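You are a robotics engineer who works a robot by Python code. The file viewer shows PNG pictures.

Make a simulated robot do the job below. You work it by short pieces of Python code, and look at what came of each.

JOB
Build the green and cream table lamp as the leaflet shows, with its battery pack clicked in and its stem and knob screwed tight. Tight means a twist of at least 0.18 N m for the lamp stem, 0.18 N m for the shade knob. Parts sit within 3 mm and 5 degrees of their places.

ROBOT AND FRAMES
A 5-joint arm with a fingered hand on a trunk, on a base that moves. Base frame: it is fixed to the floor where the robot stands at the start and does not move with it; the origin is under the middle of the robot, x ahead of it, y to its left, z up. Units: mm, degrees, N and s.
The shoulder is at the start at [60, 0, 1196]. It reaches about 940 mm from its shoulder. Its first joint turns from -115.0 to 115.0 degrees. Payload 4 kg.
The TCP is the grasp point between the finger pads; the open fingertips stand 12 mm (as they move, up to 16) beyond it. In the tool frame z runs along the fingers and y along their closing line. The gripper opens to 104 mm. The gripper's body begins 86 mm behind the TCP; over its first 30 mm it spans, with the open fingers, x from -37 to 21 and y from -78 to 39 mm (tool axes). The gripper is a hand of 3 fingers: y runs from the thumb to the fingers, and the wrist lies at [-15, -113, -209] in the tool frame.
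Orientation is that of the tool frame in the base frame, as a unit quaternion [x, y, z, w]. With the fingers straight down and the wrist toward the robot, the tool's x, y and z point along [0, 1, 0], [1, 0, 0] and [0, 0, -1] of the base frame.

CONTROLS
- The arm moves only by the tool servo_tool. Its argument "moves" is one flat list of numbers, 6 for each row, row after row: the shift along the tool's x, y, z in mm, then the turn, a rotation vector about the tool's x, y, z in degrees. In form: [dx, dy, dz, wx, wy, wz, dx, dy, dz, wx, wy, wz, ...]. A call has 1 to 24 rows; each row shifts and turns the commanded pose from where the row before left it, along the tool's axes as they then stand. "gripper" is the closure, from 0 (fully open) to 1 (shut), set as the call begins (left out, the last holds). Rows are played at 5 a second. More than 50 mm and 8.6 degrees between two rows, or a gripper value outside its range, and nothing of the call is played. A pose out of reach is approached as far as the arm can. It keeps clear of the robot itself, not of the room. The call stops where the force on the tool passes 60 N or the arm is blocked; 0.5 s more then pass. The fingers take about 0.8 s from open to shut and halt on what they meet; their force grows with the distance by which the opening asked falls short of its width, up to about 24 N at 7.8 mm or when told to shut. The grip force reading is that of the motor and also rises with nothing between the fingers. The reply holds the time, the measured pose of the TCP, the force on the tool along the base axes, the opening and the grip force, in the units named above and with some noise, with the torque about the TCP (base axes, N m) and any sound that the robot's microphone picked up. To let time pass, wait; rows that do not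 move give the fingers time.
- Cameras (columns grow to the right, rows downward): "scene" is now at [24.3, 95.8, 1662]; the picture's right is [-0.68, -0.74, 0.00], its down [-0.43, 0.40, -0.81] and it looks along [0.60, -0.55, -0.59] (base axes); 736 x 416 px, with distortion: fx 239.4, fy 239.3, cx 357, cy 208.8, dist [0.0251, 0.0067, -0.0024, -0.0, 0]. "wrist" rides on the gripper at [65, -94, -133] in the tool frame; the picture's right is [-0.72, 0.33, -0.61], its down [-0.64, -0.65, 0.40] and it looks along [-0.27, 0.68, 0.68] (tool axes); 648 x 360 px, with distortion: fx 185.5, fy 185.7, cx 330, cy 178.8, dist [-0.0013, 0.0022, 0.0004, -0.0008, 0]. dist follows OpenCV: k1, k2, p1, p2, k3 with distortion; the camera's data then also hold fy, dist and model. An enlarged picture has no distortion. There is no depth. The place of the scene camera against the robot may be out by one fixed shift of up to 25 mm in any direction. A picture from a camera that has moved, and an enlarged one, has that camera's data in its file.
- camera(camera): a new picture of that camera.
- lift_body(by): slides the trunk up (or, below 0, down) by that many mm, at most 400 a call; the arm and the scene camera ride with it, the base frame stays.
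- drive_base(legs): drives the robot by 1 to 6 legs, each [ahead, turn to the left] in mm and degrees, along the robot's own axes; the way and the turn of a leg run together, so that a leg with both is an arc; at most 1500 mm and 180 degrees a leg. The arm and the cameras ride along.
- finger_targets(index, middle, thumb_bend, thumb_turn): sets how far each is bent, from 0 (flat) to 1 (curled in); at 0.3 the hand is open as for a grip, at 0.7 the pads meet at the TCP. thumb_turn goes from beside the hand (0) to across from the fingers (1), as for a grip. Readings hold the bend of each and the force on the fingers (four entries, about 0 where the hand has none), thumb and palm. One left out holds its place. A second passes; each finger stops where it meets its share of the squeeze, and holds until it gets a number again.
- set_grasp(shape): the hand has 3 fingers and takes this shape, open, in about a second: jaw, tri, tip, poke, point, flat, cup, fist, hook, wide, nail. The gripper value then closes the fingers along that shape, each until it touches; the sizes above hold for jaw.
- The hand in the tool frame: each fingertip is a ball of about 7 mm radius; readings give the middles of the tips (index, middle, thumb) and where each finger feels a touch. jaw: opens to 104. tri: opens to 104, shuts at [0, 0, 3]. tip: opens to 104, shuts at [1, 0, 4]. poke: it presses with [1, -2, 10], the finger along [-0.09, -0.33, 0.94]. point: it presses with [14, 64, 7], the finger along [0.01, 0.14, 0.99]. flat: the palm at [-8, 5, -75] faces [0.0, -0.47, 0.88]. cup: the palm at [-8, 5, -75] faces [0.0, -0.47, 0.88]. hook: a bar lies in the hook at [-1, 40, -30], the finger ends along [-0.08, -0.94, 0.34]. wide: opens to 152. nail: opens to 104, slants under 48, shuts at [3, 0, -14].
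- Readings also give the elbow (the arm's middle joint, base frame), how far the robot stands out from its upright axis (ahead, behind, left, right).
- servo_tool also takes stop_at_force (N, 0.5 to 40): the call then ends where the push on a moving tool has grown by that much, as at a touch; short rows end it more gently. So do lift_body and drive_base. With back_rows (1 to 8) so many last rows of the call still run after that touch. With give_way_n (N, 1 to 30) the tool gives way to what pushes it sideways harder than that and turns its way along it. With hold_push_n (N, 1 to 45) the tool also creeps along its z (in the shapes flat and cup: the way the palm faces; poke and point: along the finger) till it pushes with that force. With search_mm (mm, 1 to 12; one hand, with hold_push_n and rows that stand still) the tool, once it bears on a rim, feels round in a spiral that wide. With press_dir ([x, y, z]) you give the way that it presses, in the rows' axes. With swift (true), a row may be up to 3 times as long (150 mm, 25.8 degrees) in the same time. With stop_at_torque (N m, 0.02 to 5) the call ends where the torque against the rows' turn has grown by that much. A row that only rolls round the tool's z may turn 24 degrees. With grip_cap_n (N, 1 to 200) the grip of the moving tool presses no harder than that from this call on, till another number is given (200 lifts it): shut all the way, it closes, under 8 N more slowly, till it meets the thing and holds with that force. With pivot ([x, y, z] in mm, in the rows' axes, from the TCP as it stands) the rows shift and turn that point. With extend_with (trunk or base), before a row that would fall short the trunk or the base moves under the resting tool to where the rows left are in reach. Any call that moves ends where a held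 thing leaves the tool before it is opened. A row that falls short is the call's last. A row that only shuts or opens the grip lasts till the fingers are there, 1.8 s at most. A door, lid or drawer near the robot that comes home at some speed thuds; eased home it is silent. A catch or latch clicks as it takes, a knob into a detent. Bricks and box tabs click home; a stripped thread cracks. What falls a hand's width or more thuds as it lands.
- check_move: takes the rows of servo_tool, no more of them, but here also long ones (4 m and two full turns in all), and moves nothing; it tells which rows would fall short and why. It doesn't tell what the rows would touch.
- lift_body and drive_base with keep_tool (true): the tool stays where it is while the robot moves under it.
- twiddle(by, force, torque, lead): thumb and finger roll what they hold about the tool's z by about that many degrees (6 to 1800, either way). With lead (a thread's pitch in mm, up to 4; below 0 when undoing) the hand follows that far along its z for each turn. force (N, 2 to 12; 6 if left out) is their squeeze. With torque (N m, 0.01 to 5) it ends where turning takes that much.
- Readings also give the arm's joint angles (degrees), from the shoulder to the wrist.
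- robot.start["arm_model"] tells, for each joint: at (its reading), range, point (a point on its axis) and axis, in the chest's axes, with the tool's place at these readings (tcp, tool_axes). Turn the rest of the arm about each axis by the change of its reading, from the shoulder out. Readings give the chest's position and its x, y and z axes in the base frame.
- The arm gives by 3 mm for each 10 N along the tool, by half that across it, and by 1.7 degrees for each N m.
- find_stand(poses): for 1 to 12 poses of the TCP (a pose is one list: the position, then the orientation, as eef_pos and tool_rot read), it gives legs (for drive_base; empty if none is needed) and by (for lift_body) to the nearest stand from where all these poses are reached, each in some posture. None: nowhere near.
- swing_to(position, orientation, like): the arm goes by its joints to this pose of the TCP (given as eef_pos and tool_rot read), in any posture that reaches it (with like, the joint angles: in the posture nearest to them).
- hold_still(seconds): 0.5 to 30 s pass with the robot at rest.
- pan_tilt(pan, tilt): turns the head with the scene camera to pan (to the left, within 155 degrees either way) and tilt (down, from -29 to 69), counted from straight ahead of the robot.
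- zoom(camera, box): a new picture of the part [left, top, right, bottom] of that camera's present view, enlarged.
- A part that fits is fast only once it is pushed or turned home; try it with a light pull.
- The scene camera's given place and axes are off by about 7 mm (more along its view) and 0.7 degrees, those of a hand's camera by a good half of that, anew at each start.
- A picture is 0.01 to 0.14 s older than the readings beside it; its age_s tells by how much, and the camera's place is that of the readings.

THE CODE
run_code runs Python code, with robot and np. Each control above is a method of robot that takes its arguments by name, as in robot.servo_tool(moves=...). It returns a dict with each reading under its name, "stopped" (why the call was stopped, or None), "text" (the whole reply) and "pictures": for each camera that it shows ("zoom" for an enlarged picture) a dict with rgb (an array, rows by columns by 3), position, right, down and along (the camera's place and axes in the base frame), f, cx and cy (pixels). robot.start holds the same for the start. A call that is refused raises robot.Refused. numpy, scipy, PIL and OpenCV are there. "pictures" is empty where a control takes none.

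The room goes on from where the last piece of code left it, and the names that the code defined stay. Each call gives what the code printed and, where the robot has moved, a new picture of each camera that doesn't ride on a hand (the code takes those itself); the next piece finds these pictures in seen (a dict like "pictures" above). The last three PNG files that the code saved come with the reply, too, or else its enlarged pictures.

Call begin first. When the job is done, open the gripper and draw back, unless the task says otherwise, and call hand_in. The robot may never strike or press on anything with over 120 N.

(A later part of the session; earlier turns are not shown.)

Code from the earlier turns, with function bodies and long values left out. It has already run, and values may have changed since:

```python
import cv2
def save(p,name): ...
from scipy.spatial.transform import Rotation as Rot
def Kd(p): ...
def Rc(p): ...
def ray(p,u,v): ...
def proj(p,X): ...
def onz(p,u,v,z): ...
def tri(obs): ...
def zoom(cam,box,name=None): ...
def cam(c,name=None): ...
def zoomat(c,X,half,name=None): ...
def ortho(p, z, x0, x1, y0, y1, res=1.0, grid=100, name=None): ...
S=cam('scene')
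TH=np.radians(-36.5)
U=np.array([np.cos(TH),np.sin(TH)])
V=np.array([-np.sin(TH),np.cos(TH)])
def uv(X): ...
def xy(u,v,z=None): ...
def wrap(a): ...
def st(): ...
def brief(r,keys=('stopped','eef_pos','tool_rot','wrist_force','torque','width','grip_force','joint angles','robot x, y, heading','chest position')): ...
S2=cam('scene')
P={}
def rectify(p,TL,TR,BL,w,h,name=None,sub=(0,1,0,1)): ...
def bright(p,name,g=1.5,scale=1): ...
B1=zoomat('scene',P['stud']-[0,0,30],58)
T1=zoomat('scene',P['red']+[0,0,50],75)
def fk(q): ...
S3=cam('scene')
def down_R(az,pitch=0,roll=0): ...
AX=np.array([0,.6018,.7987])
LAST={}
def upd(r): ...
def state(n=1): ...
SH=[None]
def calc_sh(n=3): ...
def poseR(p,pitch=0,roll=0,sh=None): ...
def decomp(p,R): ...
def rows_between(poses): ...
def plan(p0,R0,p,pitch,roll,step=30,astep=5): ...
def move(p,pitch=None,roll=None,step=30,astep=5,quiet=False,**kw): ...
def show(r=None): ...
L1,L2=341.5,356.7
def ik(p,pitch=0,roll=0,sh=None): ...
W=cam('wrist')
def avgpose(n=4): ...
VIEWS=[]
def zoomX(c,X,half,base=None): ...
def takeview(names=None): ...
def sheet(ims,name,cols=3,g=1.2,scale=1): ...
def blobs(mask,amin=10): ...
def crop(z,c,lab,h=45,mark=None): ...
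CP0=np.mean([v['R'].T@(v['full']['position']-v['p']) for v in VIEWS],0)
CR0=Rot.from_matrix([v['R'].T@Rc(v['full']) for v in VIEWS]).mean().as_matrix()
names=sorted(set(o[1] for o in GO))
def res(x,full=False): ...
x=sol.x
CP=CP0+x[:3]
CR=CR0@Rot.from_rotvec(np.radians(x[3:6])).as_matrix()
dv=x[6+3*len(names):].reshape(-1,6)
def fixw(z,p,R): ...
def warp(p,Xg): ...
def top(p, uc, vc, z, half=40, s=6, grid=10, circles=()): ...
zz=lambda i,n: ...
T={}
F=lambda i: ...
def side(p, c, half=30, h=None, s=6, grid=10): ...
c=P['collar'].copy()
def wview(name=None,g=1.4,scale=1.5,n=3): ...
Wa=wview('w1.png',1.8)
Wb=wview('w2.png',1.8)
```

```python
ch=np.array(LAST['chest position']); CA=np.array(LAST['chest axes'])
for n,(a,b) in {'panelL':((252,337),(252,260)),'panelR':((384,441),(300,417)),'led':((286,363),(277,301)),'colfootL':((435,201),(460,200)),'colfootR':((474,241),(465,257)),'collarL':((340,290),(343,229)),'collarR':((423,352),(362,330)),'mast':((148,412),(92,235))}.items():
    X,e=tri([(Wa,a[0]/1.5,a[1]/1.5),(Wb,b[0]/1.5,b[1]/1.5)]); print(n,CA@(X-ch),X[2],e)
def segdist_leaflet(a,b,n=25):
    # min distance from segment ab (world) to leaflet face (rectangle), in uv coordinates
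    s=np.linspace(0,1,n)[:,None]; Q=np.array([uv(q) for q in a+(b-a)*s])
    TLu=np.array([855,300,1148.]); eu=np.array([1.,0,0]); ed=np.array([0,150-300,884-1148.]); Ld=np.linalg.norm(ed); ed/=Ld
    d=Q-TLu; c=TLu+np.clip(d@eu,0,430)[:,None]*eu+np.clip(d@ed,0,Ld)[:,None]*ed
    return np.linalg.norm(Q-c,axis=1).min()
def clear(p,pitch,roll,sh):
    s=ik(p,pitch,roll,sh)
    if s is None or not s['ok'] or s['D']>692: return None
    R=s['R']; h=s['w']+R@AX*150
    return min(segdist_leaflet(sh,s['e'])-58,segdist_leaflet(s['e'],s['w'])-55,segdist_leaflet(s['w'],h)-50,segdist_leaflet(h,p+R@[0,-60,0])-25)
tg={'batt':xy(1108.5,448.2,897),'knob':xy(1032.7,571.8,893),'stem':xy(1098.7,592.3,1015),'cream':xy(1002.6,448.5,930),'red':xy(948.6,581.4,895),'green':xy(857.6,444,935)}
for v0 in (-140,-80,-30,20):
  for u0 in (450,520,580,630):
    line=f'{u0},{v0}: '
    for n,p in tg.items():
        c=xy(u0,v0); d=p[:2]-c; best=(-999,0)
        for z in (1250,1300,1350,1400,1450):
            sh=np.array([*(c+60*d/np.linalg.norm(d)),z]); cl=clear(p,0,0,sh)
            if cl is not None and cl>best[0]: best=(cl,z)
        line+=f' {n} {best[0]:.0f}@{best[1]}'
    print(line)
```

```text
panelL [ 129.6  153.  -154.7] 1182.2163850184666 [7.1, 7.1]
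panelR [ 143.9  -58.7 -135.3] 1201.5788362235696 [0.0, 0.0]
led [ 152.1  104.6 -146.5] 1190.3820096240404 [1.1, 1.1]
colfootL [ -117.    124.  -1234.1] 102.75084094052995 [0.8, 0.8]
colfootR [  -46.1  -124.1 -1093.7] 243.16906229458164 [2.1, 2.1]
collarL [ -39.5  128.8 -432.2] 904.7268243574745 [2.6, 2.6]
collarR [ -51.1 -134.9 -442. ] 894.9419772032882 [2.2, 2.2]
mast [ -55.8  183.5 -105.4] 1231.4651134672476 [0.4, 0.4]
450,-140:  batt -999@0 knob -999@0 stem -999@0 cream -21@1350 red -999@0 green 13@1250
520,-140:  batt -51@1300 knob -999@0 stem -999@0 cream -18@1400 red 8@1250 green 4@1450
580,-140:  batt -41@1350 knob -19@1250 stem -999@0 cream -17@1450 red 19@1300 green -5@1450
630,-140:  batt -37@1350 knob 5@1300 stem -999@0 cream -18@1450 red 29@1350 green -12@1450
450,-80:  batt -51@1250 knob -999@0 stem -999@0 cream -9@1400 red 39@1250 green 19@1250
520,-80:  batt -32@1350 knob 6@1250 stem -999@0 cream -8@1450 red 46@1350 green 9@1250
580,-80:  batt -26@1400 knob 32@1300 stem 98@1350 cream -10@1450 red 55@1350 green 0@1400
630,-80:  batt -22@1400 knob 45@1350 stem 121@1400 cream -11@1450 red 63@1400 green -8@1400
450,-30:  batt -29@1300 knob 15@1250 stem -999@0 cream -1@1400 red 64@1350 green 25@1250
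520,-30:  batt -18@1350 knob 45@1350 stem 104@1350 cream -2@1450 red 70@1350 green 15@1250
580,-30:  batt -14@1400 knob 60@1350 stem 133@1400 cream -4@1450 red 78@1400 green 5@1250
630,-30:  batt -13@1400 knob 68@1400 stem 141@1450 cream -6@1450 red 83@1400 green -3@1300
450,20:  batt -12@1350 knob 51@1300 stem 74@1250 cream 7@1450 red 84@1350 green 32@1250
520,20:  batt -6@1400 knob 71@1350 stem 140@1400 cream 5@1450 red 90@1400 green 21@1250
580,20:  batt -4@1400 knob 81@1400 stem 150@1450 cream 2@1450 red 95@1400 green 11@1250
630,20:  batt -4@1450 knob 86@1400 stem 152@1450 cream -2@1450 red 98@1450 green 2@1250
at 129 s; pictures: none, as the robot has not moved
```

```python
for n in ('batt','cream','green'):
  p=tg[n]
  for sv in (-40,10,60):
    for su in (450,520,580,640):
        line=f'{n} sh {su},{sv}: '
        for pi in (0,-8,-15,-25):
            best=(-999,0)
            for z in (1250,1300,1350,1400,1450):
                cl=clear(p,pi,0,xy(su,sv,z))
                if cl is not None and cl>best[0]: best=(cl,z)
            line+=f' p{pi}: {best[0]:.0f}@{best[1]}'
        print(line)
r=move(xy(640,260,1280),-20,0)
r=move(xy(950,200,1300),0,0)
r=move(xy(1130,-50,1300),0,0)
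robot.pan_tilt(pan=-55,tilt=30)
Sa=cam('scene')
s=ik(LAST['eef_pos']); im=Sa['rgb'].copy()
for X in (s['e'],s['w'],s['w']+s['R']@AX*150,np.array(LAST['eef_pos'])):
    a=proj(Sa,X)[0]; d=(X-Sa['position'])@Sa['along']; cv2.circle(im,(int(a[0]),int(a[1])),int(50*239/d),(255,0,255),1)
bright(im,'s.png',1.5,2)
```

```text
batt sh 450,-40:  p0: -999@0 p-8: -999@0 p-15: -999@0 p-25: -999@0
batt sh 520,-40:  p0: -42@1300 p-8: -999@0 p-15: -999@0 p-25: -999@0
batt sh 580,-40:  p0: -30@1350 p-8: -16@1300 p-15: -13@1300 p-25: -999@0
batt sh 640,-40:  p0: -25@1400 p-8: -7@1350 p-15: 6@1350 p-25: 6@1300
batt sh 450,10:  p0: -999@0 p-8: -999@0 p-15: -999@0 p-25: -999@0
batt sh 520,10:  p0: -23@1350 p-8: -13@1300 p-15: -18@1250 p-25: -999@0
batt sh 580,10:  p0: -16@1400 p-8: -0@1350 p-15: 9@1350 p-25: 3@1250
batt sh 640,10:  p0: -13@1400 p-8: 5@1400 p-15: 20@1400 p-25: 31@1350
batt sh 450,60:  p0: -22@1300 p-8: -999@0 p-15: -999@0 p-25: -999@0
batt sh 520,60:  p0: -8@1350 p-8: 5@1350 p-15: 10@1300 p-25: -999@0
batt sh 580,60:  p0: -4@1400 p-8: 12@1400 p-15: 24@1350 p-25: 31@1350
batt sh 640,60:  p0: -3@1450 p-8: 15@1450 p-15: 30@1400 p-25: 46@1400
cream sh 450,-40:  p0: -12@1350 p-8: 3@1300 p-15: 1@1250 p-25: -999@0
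cream sh 520,-40:  p0: -9@1400 p-8: 12@1400 p-15: 25@1350 p-25: 26@1300
cream sh 580,-40:  p0: -9@1450 p-8: 14@1450 p-15: 32@1400 p-25: 48@1350
cream sh 640,-40:  p0: -11@1450 p-8: 14@1450 p-15: 35@1450 p-25: 57@1400
cream sh 450,10:  p0: -1@1400 p-8: 16@1350 p-15: 26@1350 p-25: -999@0
cream sh 520,10:  p0: -1@1450 p-8: 20@1450 p-15: 36@1400 p-25: 50@1350
cream sh 580,10:  p0: -3@1450 p-8: 20@1450 p-15: 39@1450 p-25: 61@1400
cream sh 640,10:  p0: -5@1450 p-8: 19@1450 p-15: 40@1450 p-25: 66@1450
cream sh 450,60:  p0: 8@1400 p-8: 26@1400 p-15: 39@1400 p-25: 44@1300
cream sh 520,60:  p0: 7@1450 p-8: 27@1450 p-15: 44@1450 p-25: 62@1400
cream sh 580,60:  p0: 4@1450 p-8: 25@1450 p-15: 44@1450 p-25: 68@1450
cream sh 640,60:  p0: 0@1450 p-8: 23@1450 p-15: 43@1450 p-25: 71@1450
green sh 450,-40:  p0: 24@1250 p-8: 28@1450 p-15: 40@1450 p-25: 56@1400
green sh 520,-40:  p0: 13@1250 p-8: 22@1450 p-15: 37@1450 p-25: 61@1450
green sh 580,-40:  p0: 4@1350 p-8: 16@1400 p-15: 35@1450 p-25: 64@1450
green sh 640,-40:  p0: -6@1450 p-8: 11@1400 p-15: 34@1450 p-25: 67@1450
green sh 450,10:  p0: 30@1250 p-8: 32@1250 p-15: 43@1450 p-25: 63@1450
green sh 520,10:  p0: 19@1250 p-8: 26@1300 p-15: 41@1450 p-25: 66@1450
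green sh 580,10:  p0: 9@1250 p-8: 20@1300 p-15: 38@1400 p-25: 68@1450
green sh 640,10:  p0: -2@1300 p-8: 14@1300 p-15: 36@1400 p-25: 70@1450
green sh 450,60:  p0: 37@1250 p-8: 37@1250 p-15: 47@1350 p-25: 68@1450
green sh 520,60:  p0: 27@1250 p-8: 30@1250 p-15: 43@1350 p-25: 69@1450
green sh 580,60:  p0: 16@1250 p-8: 24@1250 p-15: 40@1300 p-25: 70@1450
green sh 640,60:  p0: 4@1250 p-8: 17@1250 p-15: 37@1300 p-25: 71@1450
t=132.8 stop=None xyz=[ 669.1 -171.2 1279.2] uv=[639.7 260.4] az/pitch/roll=[ 41.8 -20.1   0.1] F=[-0.2, 1.3, 0.1] T=[0.06, 0.03, -0.04] w=103.8 g=0.1 q=[-8.8, 8.7, 0.0, 112.3, 0.0, 42.1, 0.2] {"joints allow a turn about the tool's z of": [0.0, 0.0]}
t=135.9 stop=None xyz=[ 883.2 -403.1 1300.2] uv=[949.7 201.3] az/pitch/roll=[ 6.5  0.1 -0.1] F=[-0.6, 0.4, -0.1] T=[0.0, 0.04, 0.02] w=103.8 g=0.1 q=[26.4, 11.6, 0.0, 109.7, 0.0, 21.6, -0.1] {"joints allow a turn about the tool's z of": [0.0, 0.0]}
t=139.0 stop=None xyz=[ 877.  -711.9 1297. ] uv=[1128.4  -50.6] az/pitch/roll=[-25.2  -0.3   0.2] F=[0.2, -0.7, -0.9] T=[0.02, 0.01, -0.04] w=103.8 g=0.1 q=[58.1, 17.5, 0.0, 101.8, 0.0, 24.1, 0.3] {"joints allow a turn about the tool's z of": [0.0, 0.0]}
at 140 s; pictures: scene, s.png
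```

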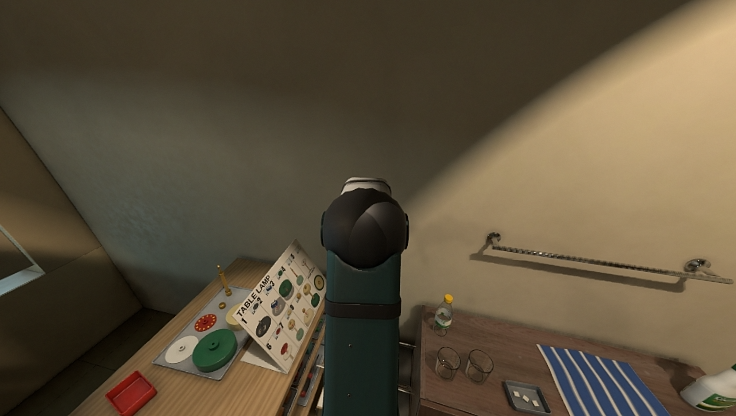

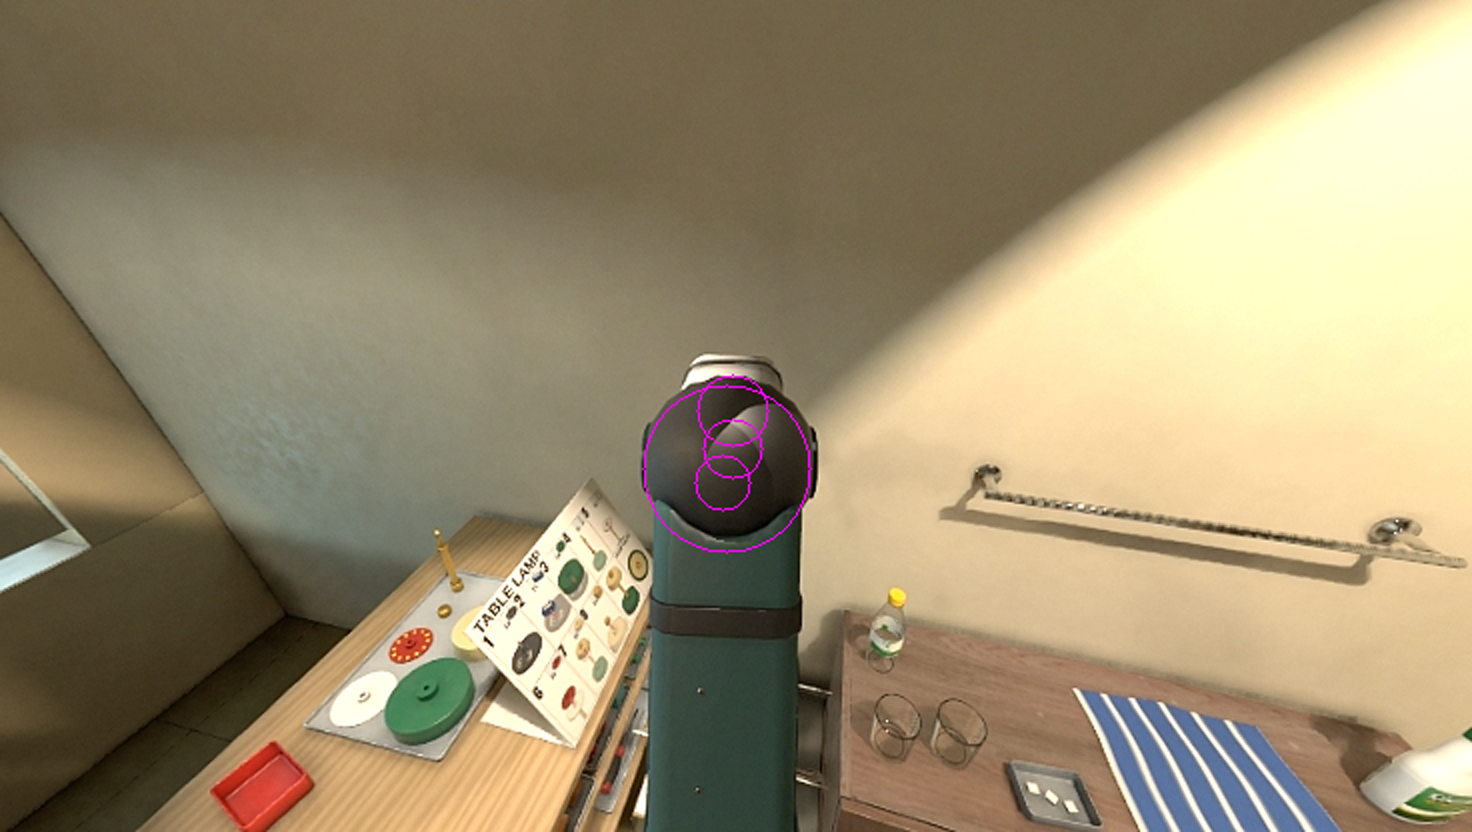

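```python
p=tg['batt']
for ro in (0,15,25,35,45):
    line=f'roll {ro}: '
    for pi in (-5,-10,-15,-20,-25,-30):
        best=(-999,0)
        for z in (1300,1350,1400,1450):
            cl=clear(p,pi,ro,xy(625,85,z))
            if cl is not None and cl>best[0]: best=(cl,z)
        R=poseR(p,pi,ro,xy(625,85,1400)); y=uv(R[:,1]); xx=uv(R[:,0])
        line+=f' | p{pi}: c{best[0]:.0f}@{best[1]} yaw{np.degrees(np.arctan2(y[1],y[0])):.0f} el{np.degrees(np.arcsin(y[2])):.0f} xel{np.degrees(np.arcsin(xx[2])):.0f}'
    print(line)
def floor(p,name,uc=550,vc=50,half=550): 
    im=top(p,uc,vc,0,half,0.6,100); return im
sheet([floor(S3,''),floor(S2,''),floor(VIEWS[7]['full'],''),floor(W,'')][:3]+[floor(S,'')],'sh.png',cols=2,g=1.8)
```

```text
roll 0:  | p-5: c12@1450 yaw35 el-5 xel0 | p-10: c23@1450 yaw35 el-10 xel0 | p-15: c33@1400 yaw35 el-15 xel0 | p-20: c42@1400 yaw35 el-20 xel0 | p-25: c49@1400 yaw35 el-25 xel0 | p-30: c54@1350 yaw35 el-30 xel0
roll 15:  | p-5: c4@1450 yaw23 el-6 xel8 | p-10: c15@1450 yaw23 el-11 xel7 | p-15: c25@1400 yaw22 el-16 xel6 | p-20: c34@1400 yaw22 el-20 xel4 | p-25: c42@1400 yaw21 el-25 xel3 | p-30: c47@1350 yaw21 el-30 xel2
roll 25:  | p-5: c-1@1450 yaw14 el-7 xel13 | p-10: c9@1450 yaw14 el-12 xel11 | p-15: c19@1400 yaw14 el-17 xel9 | p-20: c29@1400 yaw13 el-21 xel7 | p-25: c37@1400 yaw12 el-26 xel5 | p-30: c43@1400 yaw11 el-31 xel3
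roll 35:  | p-5: c-6@1450 yaw6 el-9 xel18 | p-10: c4@1450 yaw6 el-14 xel15 | p-15: c14@1400 yaw5 el-18 xel12 | p-20: c24@1400 yaw4 el-23 xel10 | p-25: c32@1400 yaw3 el-27 xel7 | p-30: c39@1400 yaw1 el-31 xel4
roll 45:  | p-5: c-11@1450 yaw-2 el-12 xel22 | p-10: c-1@1450 yaw-2 el-16 xel19 | p-15: c9@1400 yaw-3 el-20 xel15 | p-20: c19@1400 yaw-5 el-24 xel12 | p-25: c28@1400 yaw-6 el-28 xel8 | p-30: c35@1400 yaw-8 el-32 xel5
at 140 s; pictures: sh.png
```

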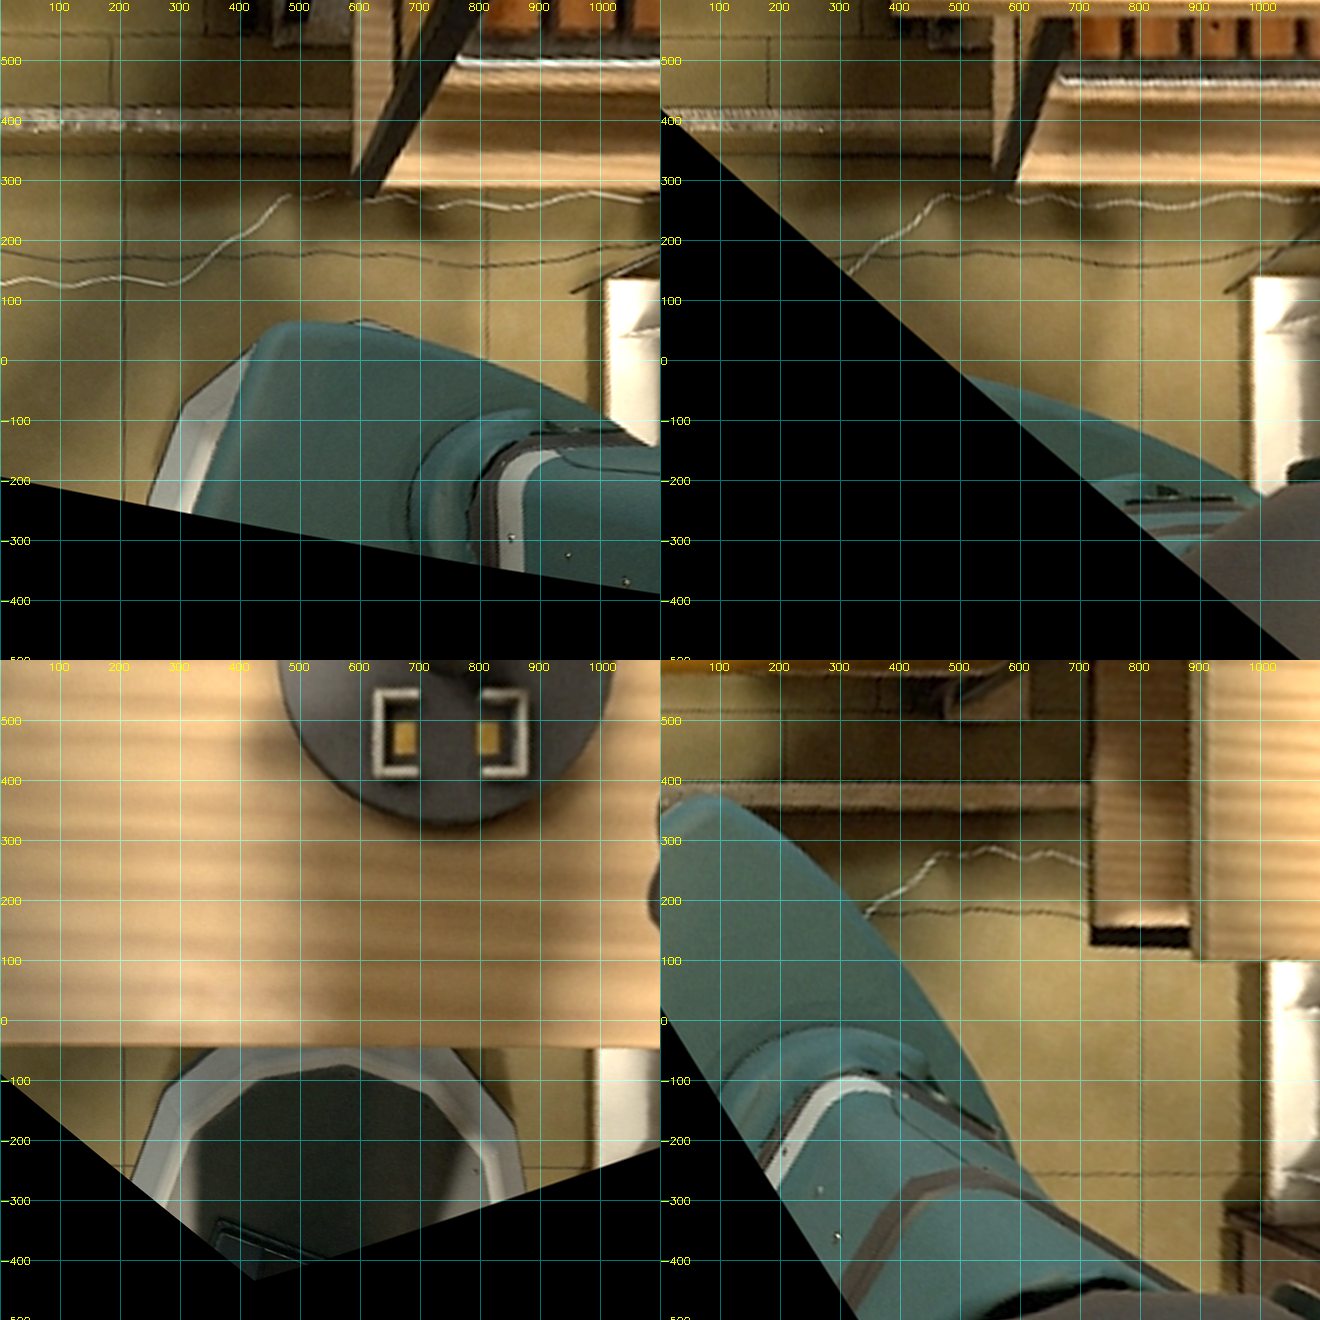

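```python
r=move(xy(900,130,1340),0,0)
def basepose(n=3):
    rs=[upd(robot.hold_still(seconds=0.5)) for _ in range(n)]
    c=np.mean([r['chest position'] for r in rs],0); a=np.mean([r['chest axes'][0] for r in rs],0)
    SH[0]=c+60*a
    return uv(c),np.degrees(np.arctan2(a[1],a[0])-TH)
def drive(legs,**kw):
    t0=LAST['time']; r=upd(robot.drive_base(legs=[[float(a),float(b)] for a,b in legs],**kw)); dt=r['time']-t0; stp=r['stopped']
    ex={k:v for k,v in r.items() if k not in robot.start and k!='pictures'}
    c,h=basepose(); print('drive',stp,f'{dt:.1f}s',c,round(h,1),'sh',uv(SH[0]),ex); return c,h
c,h=basepose(); print(c,h)
d=np.array([622,20])-c[:2]; a=np.degrees(np.arctan2(d[1],d[0]))
c,h=drive([[0,a-h],[130,0]])
robot.pan_tilt(pan=10,tilt=65)
Wc=wview('w.png')
```

```text
t=143.3 stop=None xyz=[ 801.2 -430.3 1339.6] uv=[900.  130.7] az/pitch/roll=[4.3 0.4 0. ] F=[0.1, 0.3, -0.7] T=[0.0, 0.0, 0.01] w=103.8 g=0.1 q=[28.6, -4.7, 0.0, 122.0, 0.0, 25.4, 0.0] {"joints allow a turn about the tool's z of": [0.0, 0.0]}
[ 542.9 -235.7 1336.9] 69.50305115686318
drive None 2.3s [ 581.8 -111.8 1335.7] 72.8 sh [ 599.6  -54.4 1335.7] {}
at 152 s; pictures: scene, w.png
```

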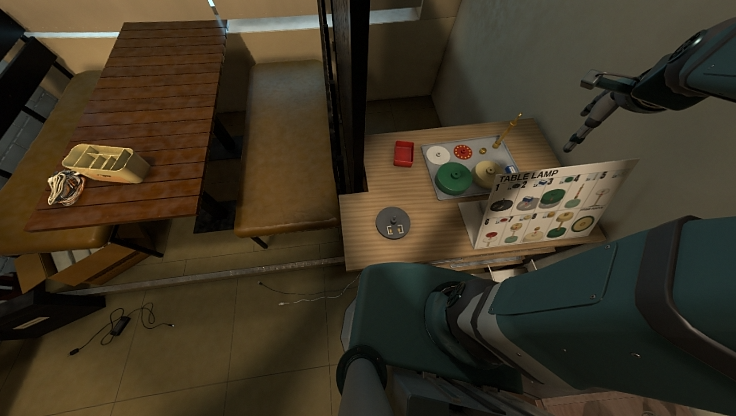

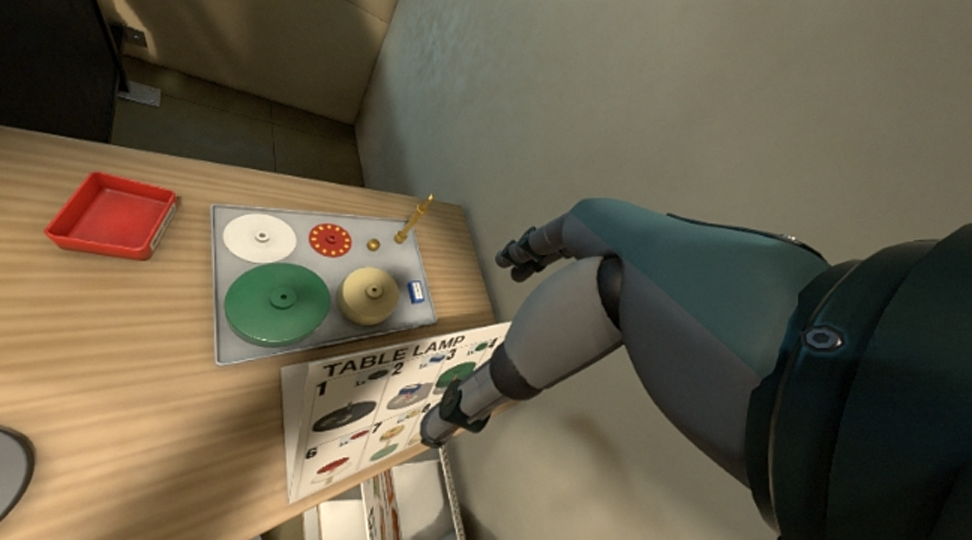

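```python
Sb=cam('scene')
c,h=drive([[70,0]])
c,h=drive([[62,0]])
Sc=cam('scene')
sheet([top(Sb,300,100,0,500,0.6,100),top(Sc,300,100,0,500,0.6,100)],'sh.png',cols=2,g=1.8)
Wd=wview('w.png')
print(Wd['position'])
for n in ('green','cream','white','red','knob'): print(n,proj(Wd,P[n])[0]*1.5)
```

```text
drive None 1.3s [ 601.9  -45.2 1337.3] 72.8 sh [ 619.6   12.1 1337.3] {}
drive None 1.2s [ 619.5   13.  1335.8] 72.8 sh [ 637.2   70.3 1335.8] {}
[ 905.1 -194.4 1472.5]
green [253.8 384.8]
cream [362.7 357.7]
white [233.  303.5]
red [315.6 295.9]
knob [364.7 296.3]
at 159 s; pictures: scene, sh.png, w.png
```

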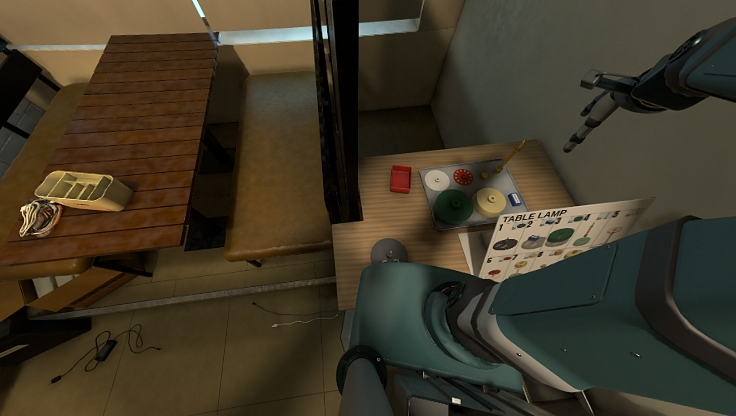

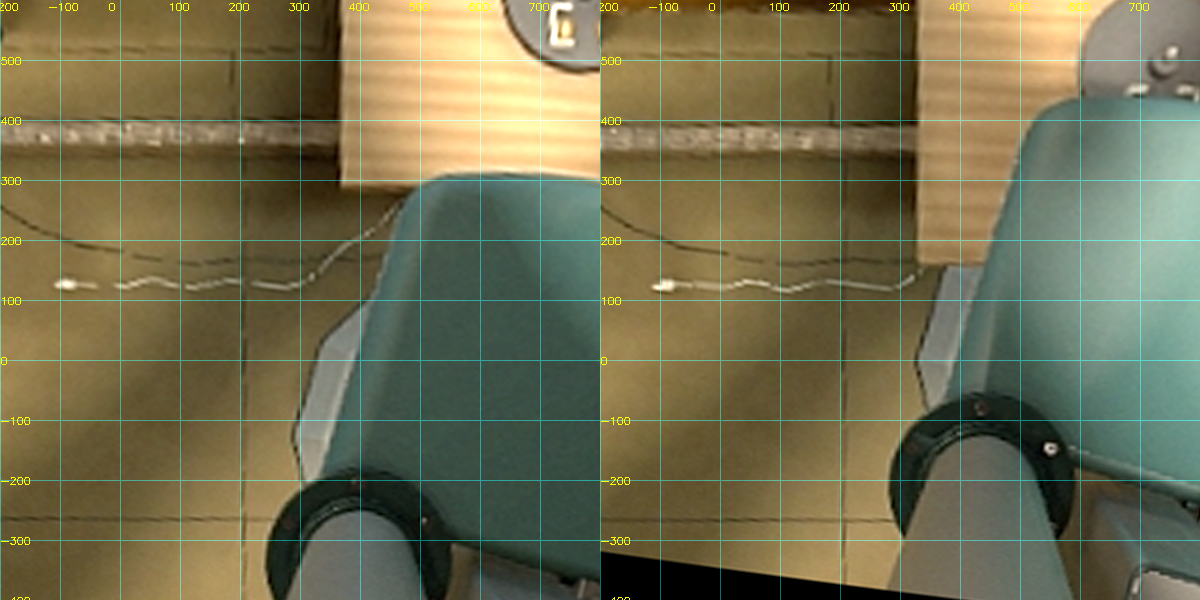

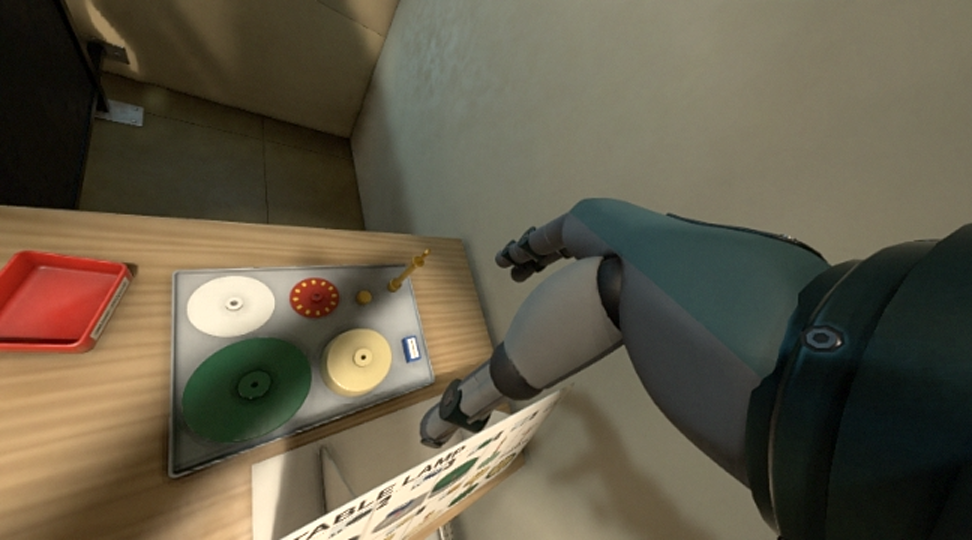

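```python
r=upd(robot.lift_body(by=90)); basepose()
r=move(xy(1060,520,1250),-10,0)
robot.pan_tilt(pan=20,tilt=50)
p,R=state(2); s=ik(p,*decomp(p,R)[1:])
Zs=zoomX('scene',s['w']+[0,0,20],150)
im=Zs['rgb'].copy()
def circ3(im,pic,c,axis,rad,col=(255,0,255)):
    axis=axis/np.linalg.norm(axis); a=np.cross(axis,[0,0,1.]) if abs(axis[2])<0.9 else np.cross(axis,[1.,0,0]); a/=np.linalg.norm(a); b=np.cross(axis,a); t=np.linspace(0,2*np.pi,60)[:,None]
    q=proj(pic,c+rad*(a*np.cos(t)+b*np.sin(t))); cv2.polylines(im,[np.round(q*16).astype(np.int32)],True,col,1,cv2.LINE_AA,4)
fa=(s['w']-s['e'])/L2
for t in (0,50,100,150,200): circ3(im,Zs,s['w']-fa*t,fa,50)
for t in (50,100,150): circ3(im,Zs,s['w']+R@AX*t,R@AX,45,(0,255,0))
bright(im,'s.png',1.8,1.6); bright(Zs,'s2.png',2.0,1.6)
```

```text
t=165.0 stop=None xyz=[1163.1 -213.3 1250.9] uv=[1061.8  520.4] az/pitch/roll=[  9.  -10.2  -0. ] F=[-0.4, -0.2, 0.2] T=[0.03, 0.02, -0.02] w=103.8 g=0.1 q=[27.5, 38.6, 0.0, 89.8, 0.0, 24.7, -0.2] {"joints allow a turn about the tool's z of": [0.0, 0.0]}
at 167 s; pictures: scene, s.png, s2.png
```

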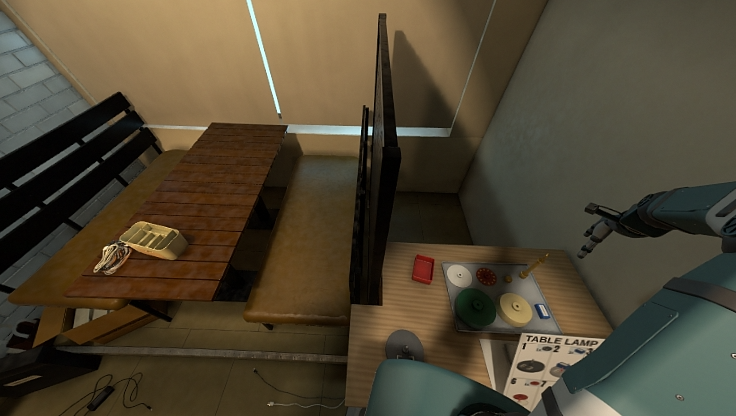

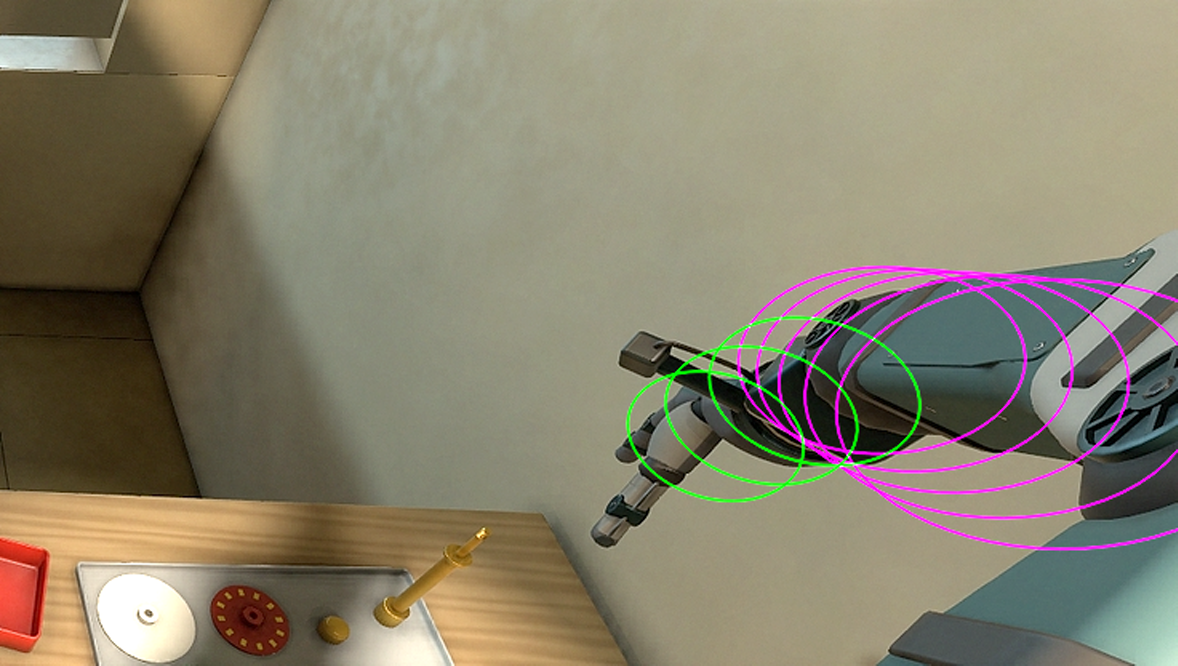

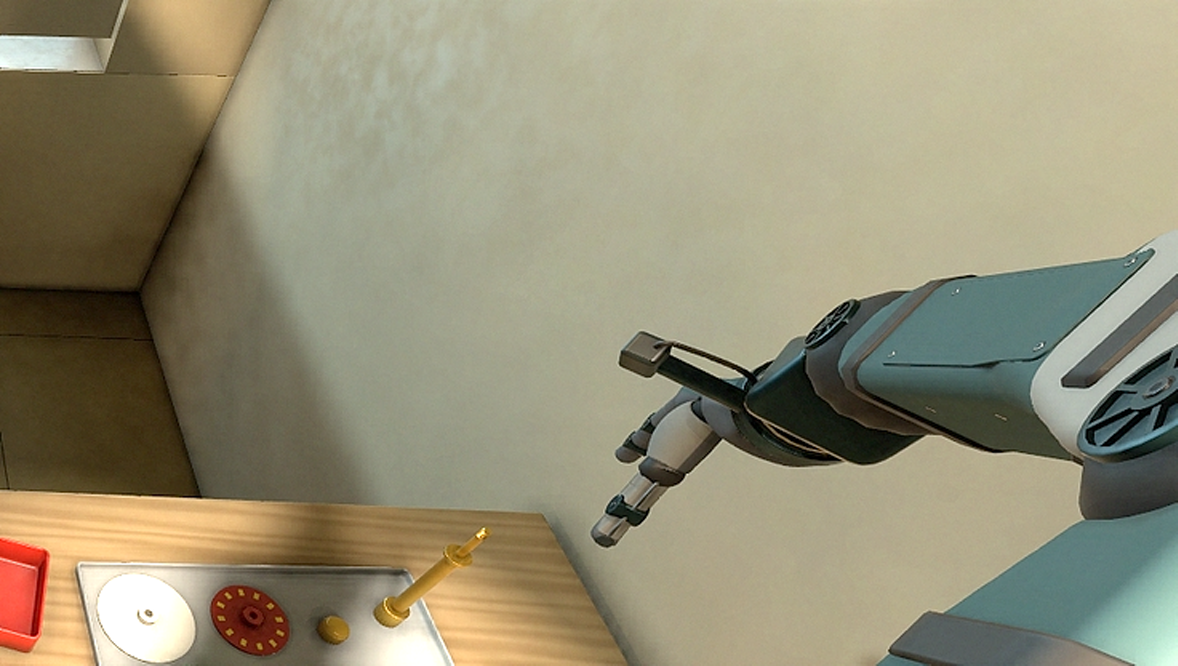

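```python
def clear(p,pitch,roll,sh=None):
    sh=SH[0] if sh is None else sh
    s=ik(p,pitch,roll,sh)
    if s is None or not s['ok'] or s['D']>692: return None
    R=s['R']; h=s['w']+R@AX*150; m=s['w']+(s['e']-s['w'])*0.4
    return min(segdist_leaflet(sh,s['e'])-58,segdist_leaflet(s['e'],m)-55,segdist_leaflet(m,s['w'])-45,segdist_leaflet(s['w'],h)-48,segdist_leaflet(h,p+R@[0,-60,0])-20)
for pi,ro in ((-8,25),(-10,25),(-10,30),(-12,30)):
    R=poseR(tg['batt'],pi,ro); y=uv(R[:,1])
    print(pi,ro,[round(clear(xy(1108,448,z),pi,ro) or -99) for z in (1200,1100,1000,950,920,900)],np.degrees(np.arctan2(y[1],y[0])),np.degrees(np.arcsin(R[2,:2])),ik(xy(1108,448,900),pi,ro)['D'])
r=move(xy(1108,455,1230),-10,28,gripper=0.62)
r=move(xy(1108,450,1040),-10,28,step=20)
print(r['fingertips'])
Wh=wview('w.png'); p,R=Wh['pR']
Zb=fixw(zoomX('wrist',tg['batt'],60),p,R); bright(Zb,'z.png',1.3,1.5)
sheet([top(Zb,1115,448,908,40,6),top(Zb,1115,448,893,40,6),top(Zb,1115,448,886,40,6)],'sh.png')
robot.pan_tilt(pan=5,tilt=60);
```

```text
-8 25 [126, 72, 41, 26, 19, 13] 16.11695412672474 [ 11.8 -10.1] 596.3816574214098
-10 25 [127, 74, 45, 31, 24, 18] 15.982674364677708 [ 11.1 -12. ] 601.4017871913275
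-10 30 [130, 71, 42, 28, 21, 15] 11.787858639827867 [ 13.1 -12.8] 599.9245894598913
-12 30 [132, 73, 46, 33, 26, 19] 11.586582272779188 [ 12.2 -14.7] 605.1405114645545
t=169.6 stop=None xyz=[1161.1 -292.6 1229.8] uv=[1107.4  455.4] az/pitch/roll=[ 0.2 -9.9 28.1] F=[-0.1, 0.7, -0.2] T=[0.04, 0.0, -0.02] w=39.6 g=0.0 q=[36.3, 38.1, 0.0, 95.9, 0.0, 18.8, 28.0] {"joints allow a turn about the tool's z of": [0.0, 0.0]}
t=172.6 stop=None xyz=[1157.2 -296.7 1039.6] uv=[1106.7  449.8] az/pitch/roll=[ -0.2 -10.   28.1] F=[1.5, 0.2, 0.9] T=[-0.03, 0.01, -0.02] w=39.6 g=0.1 q=[36.6, 61.4, 0.0, 90.3, 0.0, 1.4, 28.0] {"joints allow a turn about the tool's z of": [0.0, 0.0]}
[[6.3, 25.8, 4.2], [-11.1, 25.8, 3.3], [0.1, -29.0, 3.3]]
at 175 s; pictures: scene, w.png, z.png, sh.png
```

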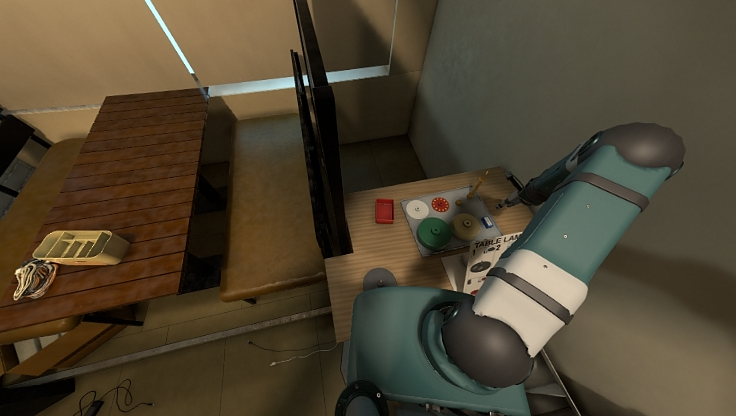

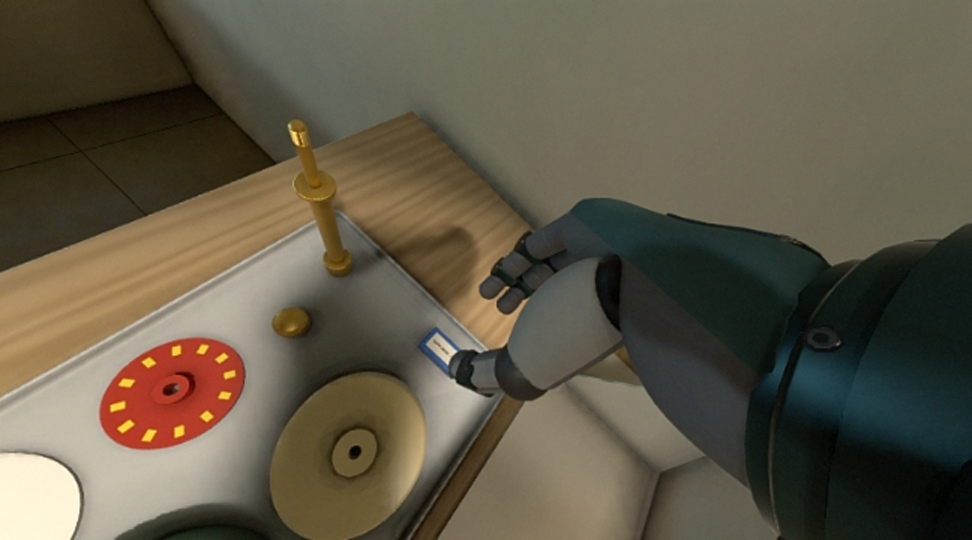

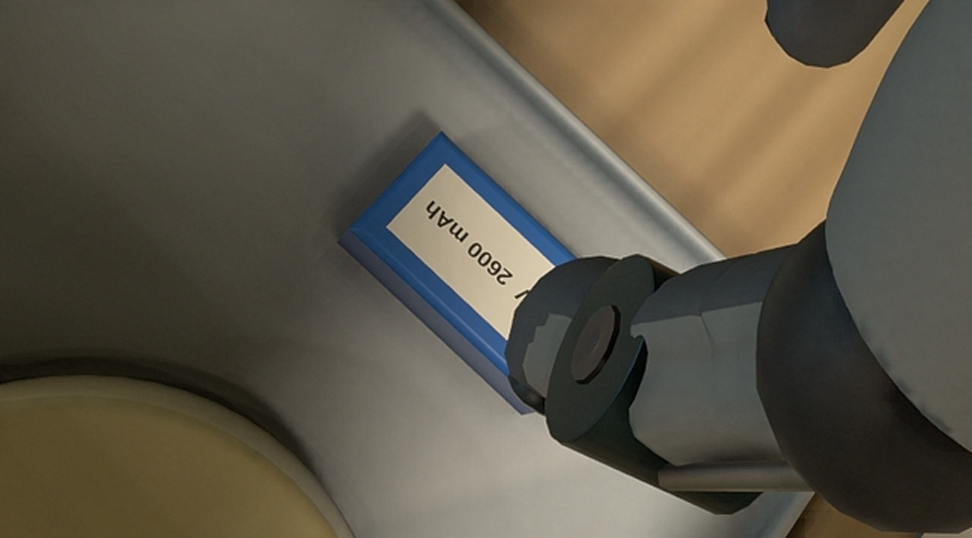

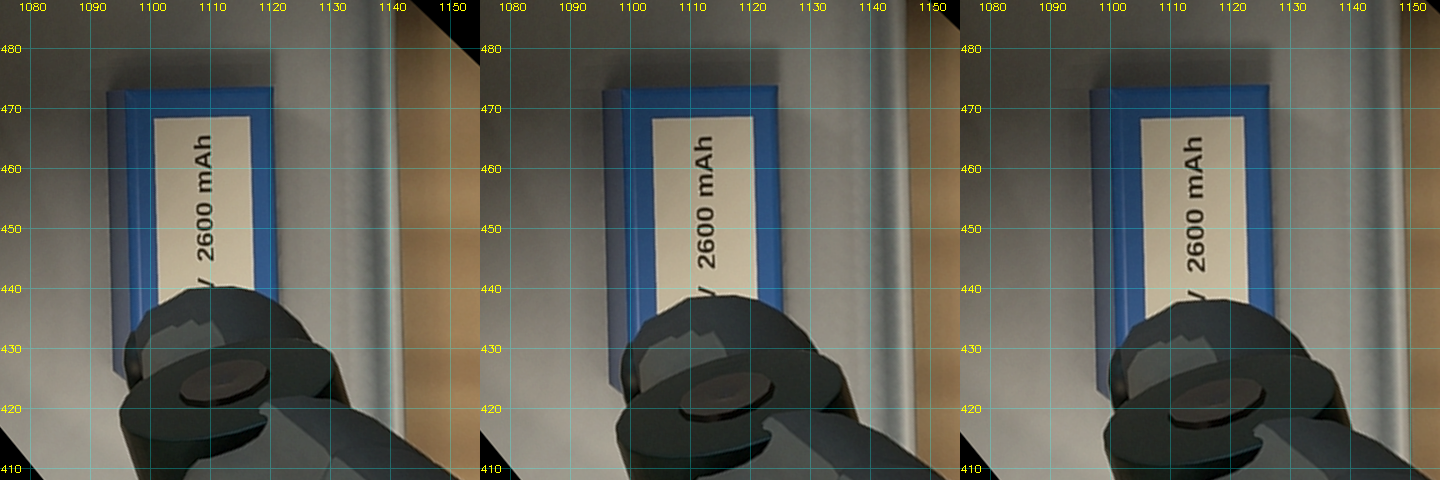

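```python
r=upd(robot.lift_body(by=30)); basepose()
for pi,ro in ((-5,22),(-6,22),(-7,22)):
    R=poseR(xy(1108,456,902),pi,ro); y=uv(R[:,1])
    print(pi,ro,[round(clear(xy(1108,456,z),pi,ro) or -99) for z in (1000,950,920,902)],np.degrees(np.arctan2(y[1],y[0])),np.degrees(np.arcsin(R[2,:2])),ik(xy(1108,456,902),pi,ro)['D'])
    print([uv(xy(1108,456,902)+R@t) for t in ([6.3,26,4.2],[-11.1,26,3.3],[0,-29,3.3])])
def leafpic():
    return zoom('scene',[430,215,550,283])
Lf0=leafpic()
r=move(xy(1108,456,990),-6,22,step=20)
Lf1=leafpic()
r=move(xy(1108.5,456,935),-6,22,step=10)
Lf2=leafpic()
Wh=wview(); p,R=Wh['pR']
Zb=fixw(zoomX('wrist',tg['batt'],90),p,R)
sheet([Lf0,Lf2,Wh,Zb],'sh.png',cols=2,g=1.5)
```

```text
-5 22 [44, 27, 21, 16] 19.26247794760515 [11.4 -6.8] 607.9193648868726
[array([1129.7,  471. ,  896.1]), array([1135.1,  454.7,  893.5]), array([1080.2,  447. ,  902.2])]
-6 22 [46, 30, 23, 18] 19.224095822467465 [11.1 -7.7] 610.0638436375675
[array([1129.7,  471. ,  895.6]), array([1135. ,  454.6,  893.2]), array([1080.2,  447. ,  902.7])]
-7 22 [48, 32, 26, 20] 19.180504117260405 [10.8 -8.7] 612.2897886558245
[array([1129.6,  470.9,  895.2]), array([1134.9,  454.5,  892.8]), array([1080.3,  447. ,  903.2])]
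t=179.6 stop=None xyz=[1160.4 -291.6  991.5] uv=[1106.2  455.8] az/pitch/roll=[ 0.4 -6.1 22.2] F=[-0.3, 0.0, 0.1] T=[0.0, 0.03, 0.0] w=39.6 g=0.1 q=[36.0, 73.1, 0.0, 83.9, 0.0, -7.9, 22.2] {"joints allow a turn about the tool's z of": [0.0, 0.0]}
t=181.7 stop=None xyz=[1163.2 -292.5  935.1] uv=[1109.   456.8] az/pitch/roll=[ 0.3 -6.2 21.8] F=[-0.6, 0.5, 0.4] T=[-0.01, -0.02, 0.0] w=39.6 g=0.0 q=[36.1, 82.3, 0.0, 75.3, 0.0, -8.4, 21.7] {"joints allow a turn about the tool's z of": [0.0, 0.0]}
at 183 s; pictures: scene, sh.png
```

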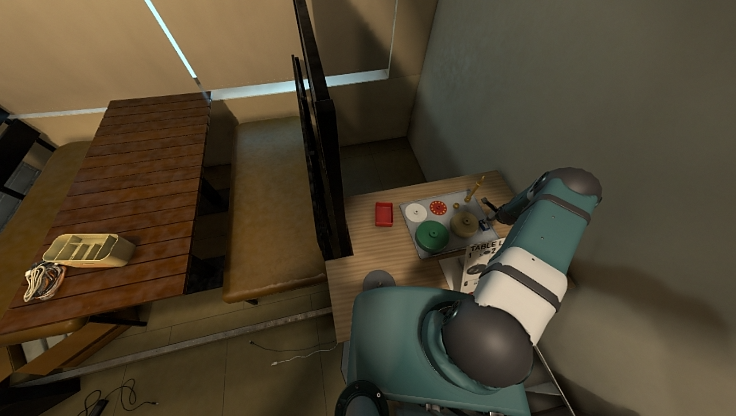

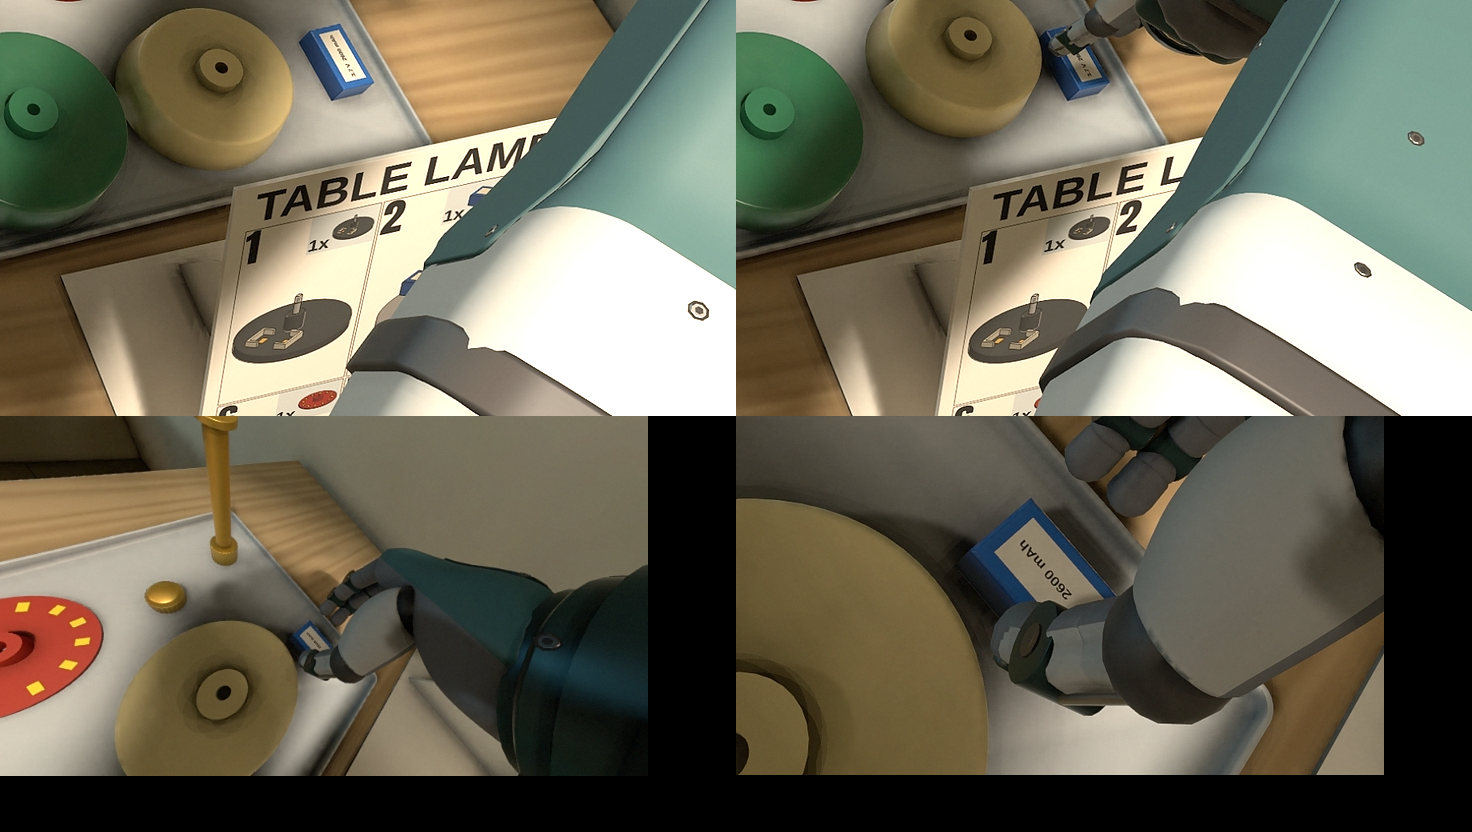

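```python
print(proj(Wh,P['cream']),proj(Wh,P['knob']))
print(uv(onz(Wh,223,692-416,933)))
for L_ in (Lf0,Lf1,Lf2): print(proj(L_,P['cream']),proj(L_,P['green']),L_['position'])
Lf3=leafpic()
sheet([Lf0,Lf1,Lf2,Lf3],'sh.png',cols=2,g=1.5)
r=upd(robot.hold_still(seconds=0.5)); print(r['text'])
```

```text
[[213.  339.9]] [[165.3 177.9]]
[1024.2  473.8  933. ]
[[202.1  58.4]] [[15.9 99.5]] [ 419.  -199.6 1880.2]
[[202.   58.6]] [[15.8 99.6]] [ 418.9 -199.6 1880.3]
[[202.   58.6]] [[15.8 99.6]] [ 419.1 -199.6 1880.3]
time: 183.7
eef_pos: [1163.3, -292.6, 935.2]
tool_rot: [0.803, 0.585, 0.036, -0.112]
wrist_force: [-0.5, 0.2, 0.1]
mean force: [-0.06, -0.26, 0.57]
torque: [-0.03, 0.01, 0.02]
width: 39.6
grip_force: 0.0
shape: jaw
bend: [0.55, 0.55, 0.54, 1.0]
finger forces: [0.0, 0.0, 0.0, 0.0, 0.0, 0.0]
fingertips: [[6.3, 25.8, 4.2], [-11.1, 25.8, 3.3], [0.1, -29.0, 3.3]]
joint angles: [36.1, 82.3, 0.0, 75.3, 0.0, -8.4, 21.7]
elbow: [899.2, -325.1, 1463.2]
trunk travel left (down, up): [-970.0, 20.0]
robot x, y, heading: [505.6, -357.0, 36.1]
stands out: [609.0, 286.0, 326.0, 405.0]
chest position: [507.9, -358.4, 1455.7]
chest axes: [[0.8057, 0.5923, 0.0], [-0.5923, 0.8057, 0.0], [0.0001, 0.0, 1.0]]
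head pan, tilt: [4.9, 59.9]
at 184 s; pictures: scene, sh.png
```

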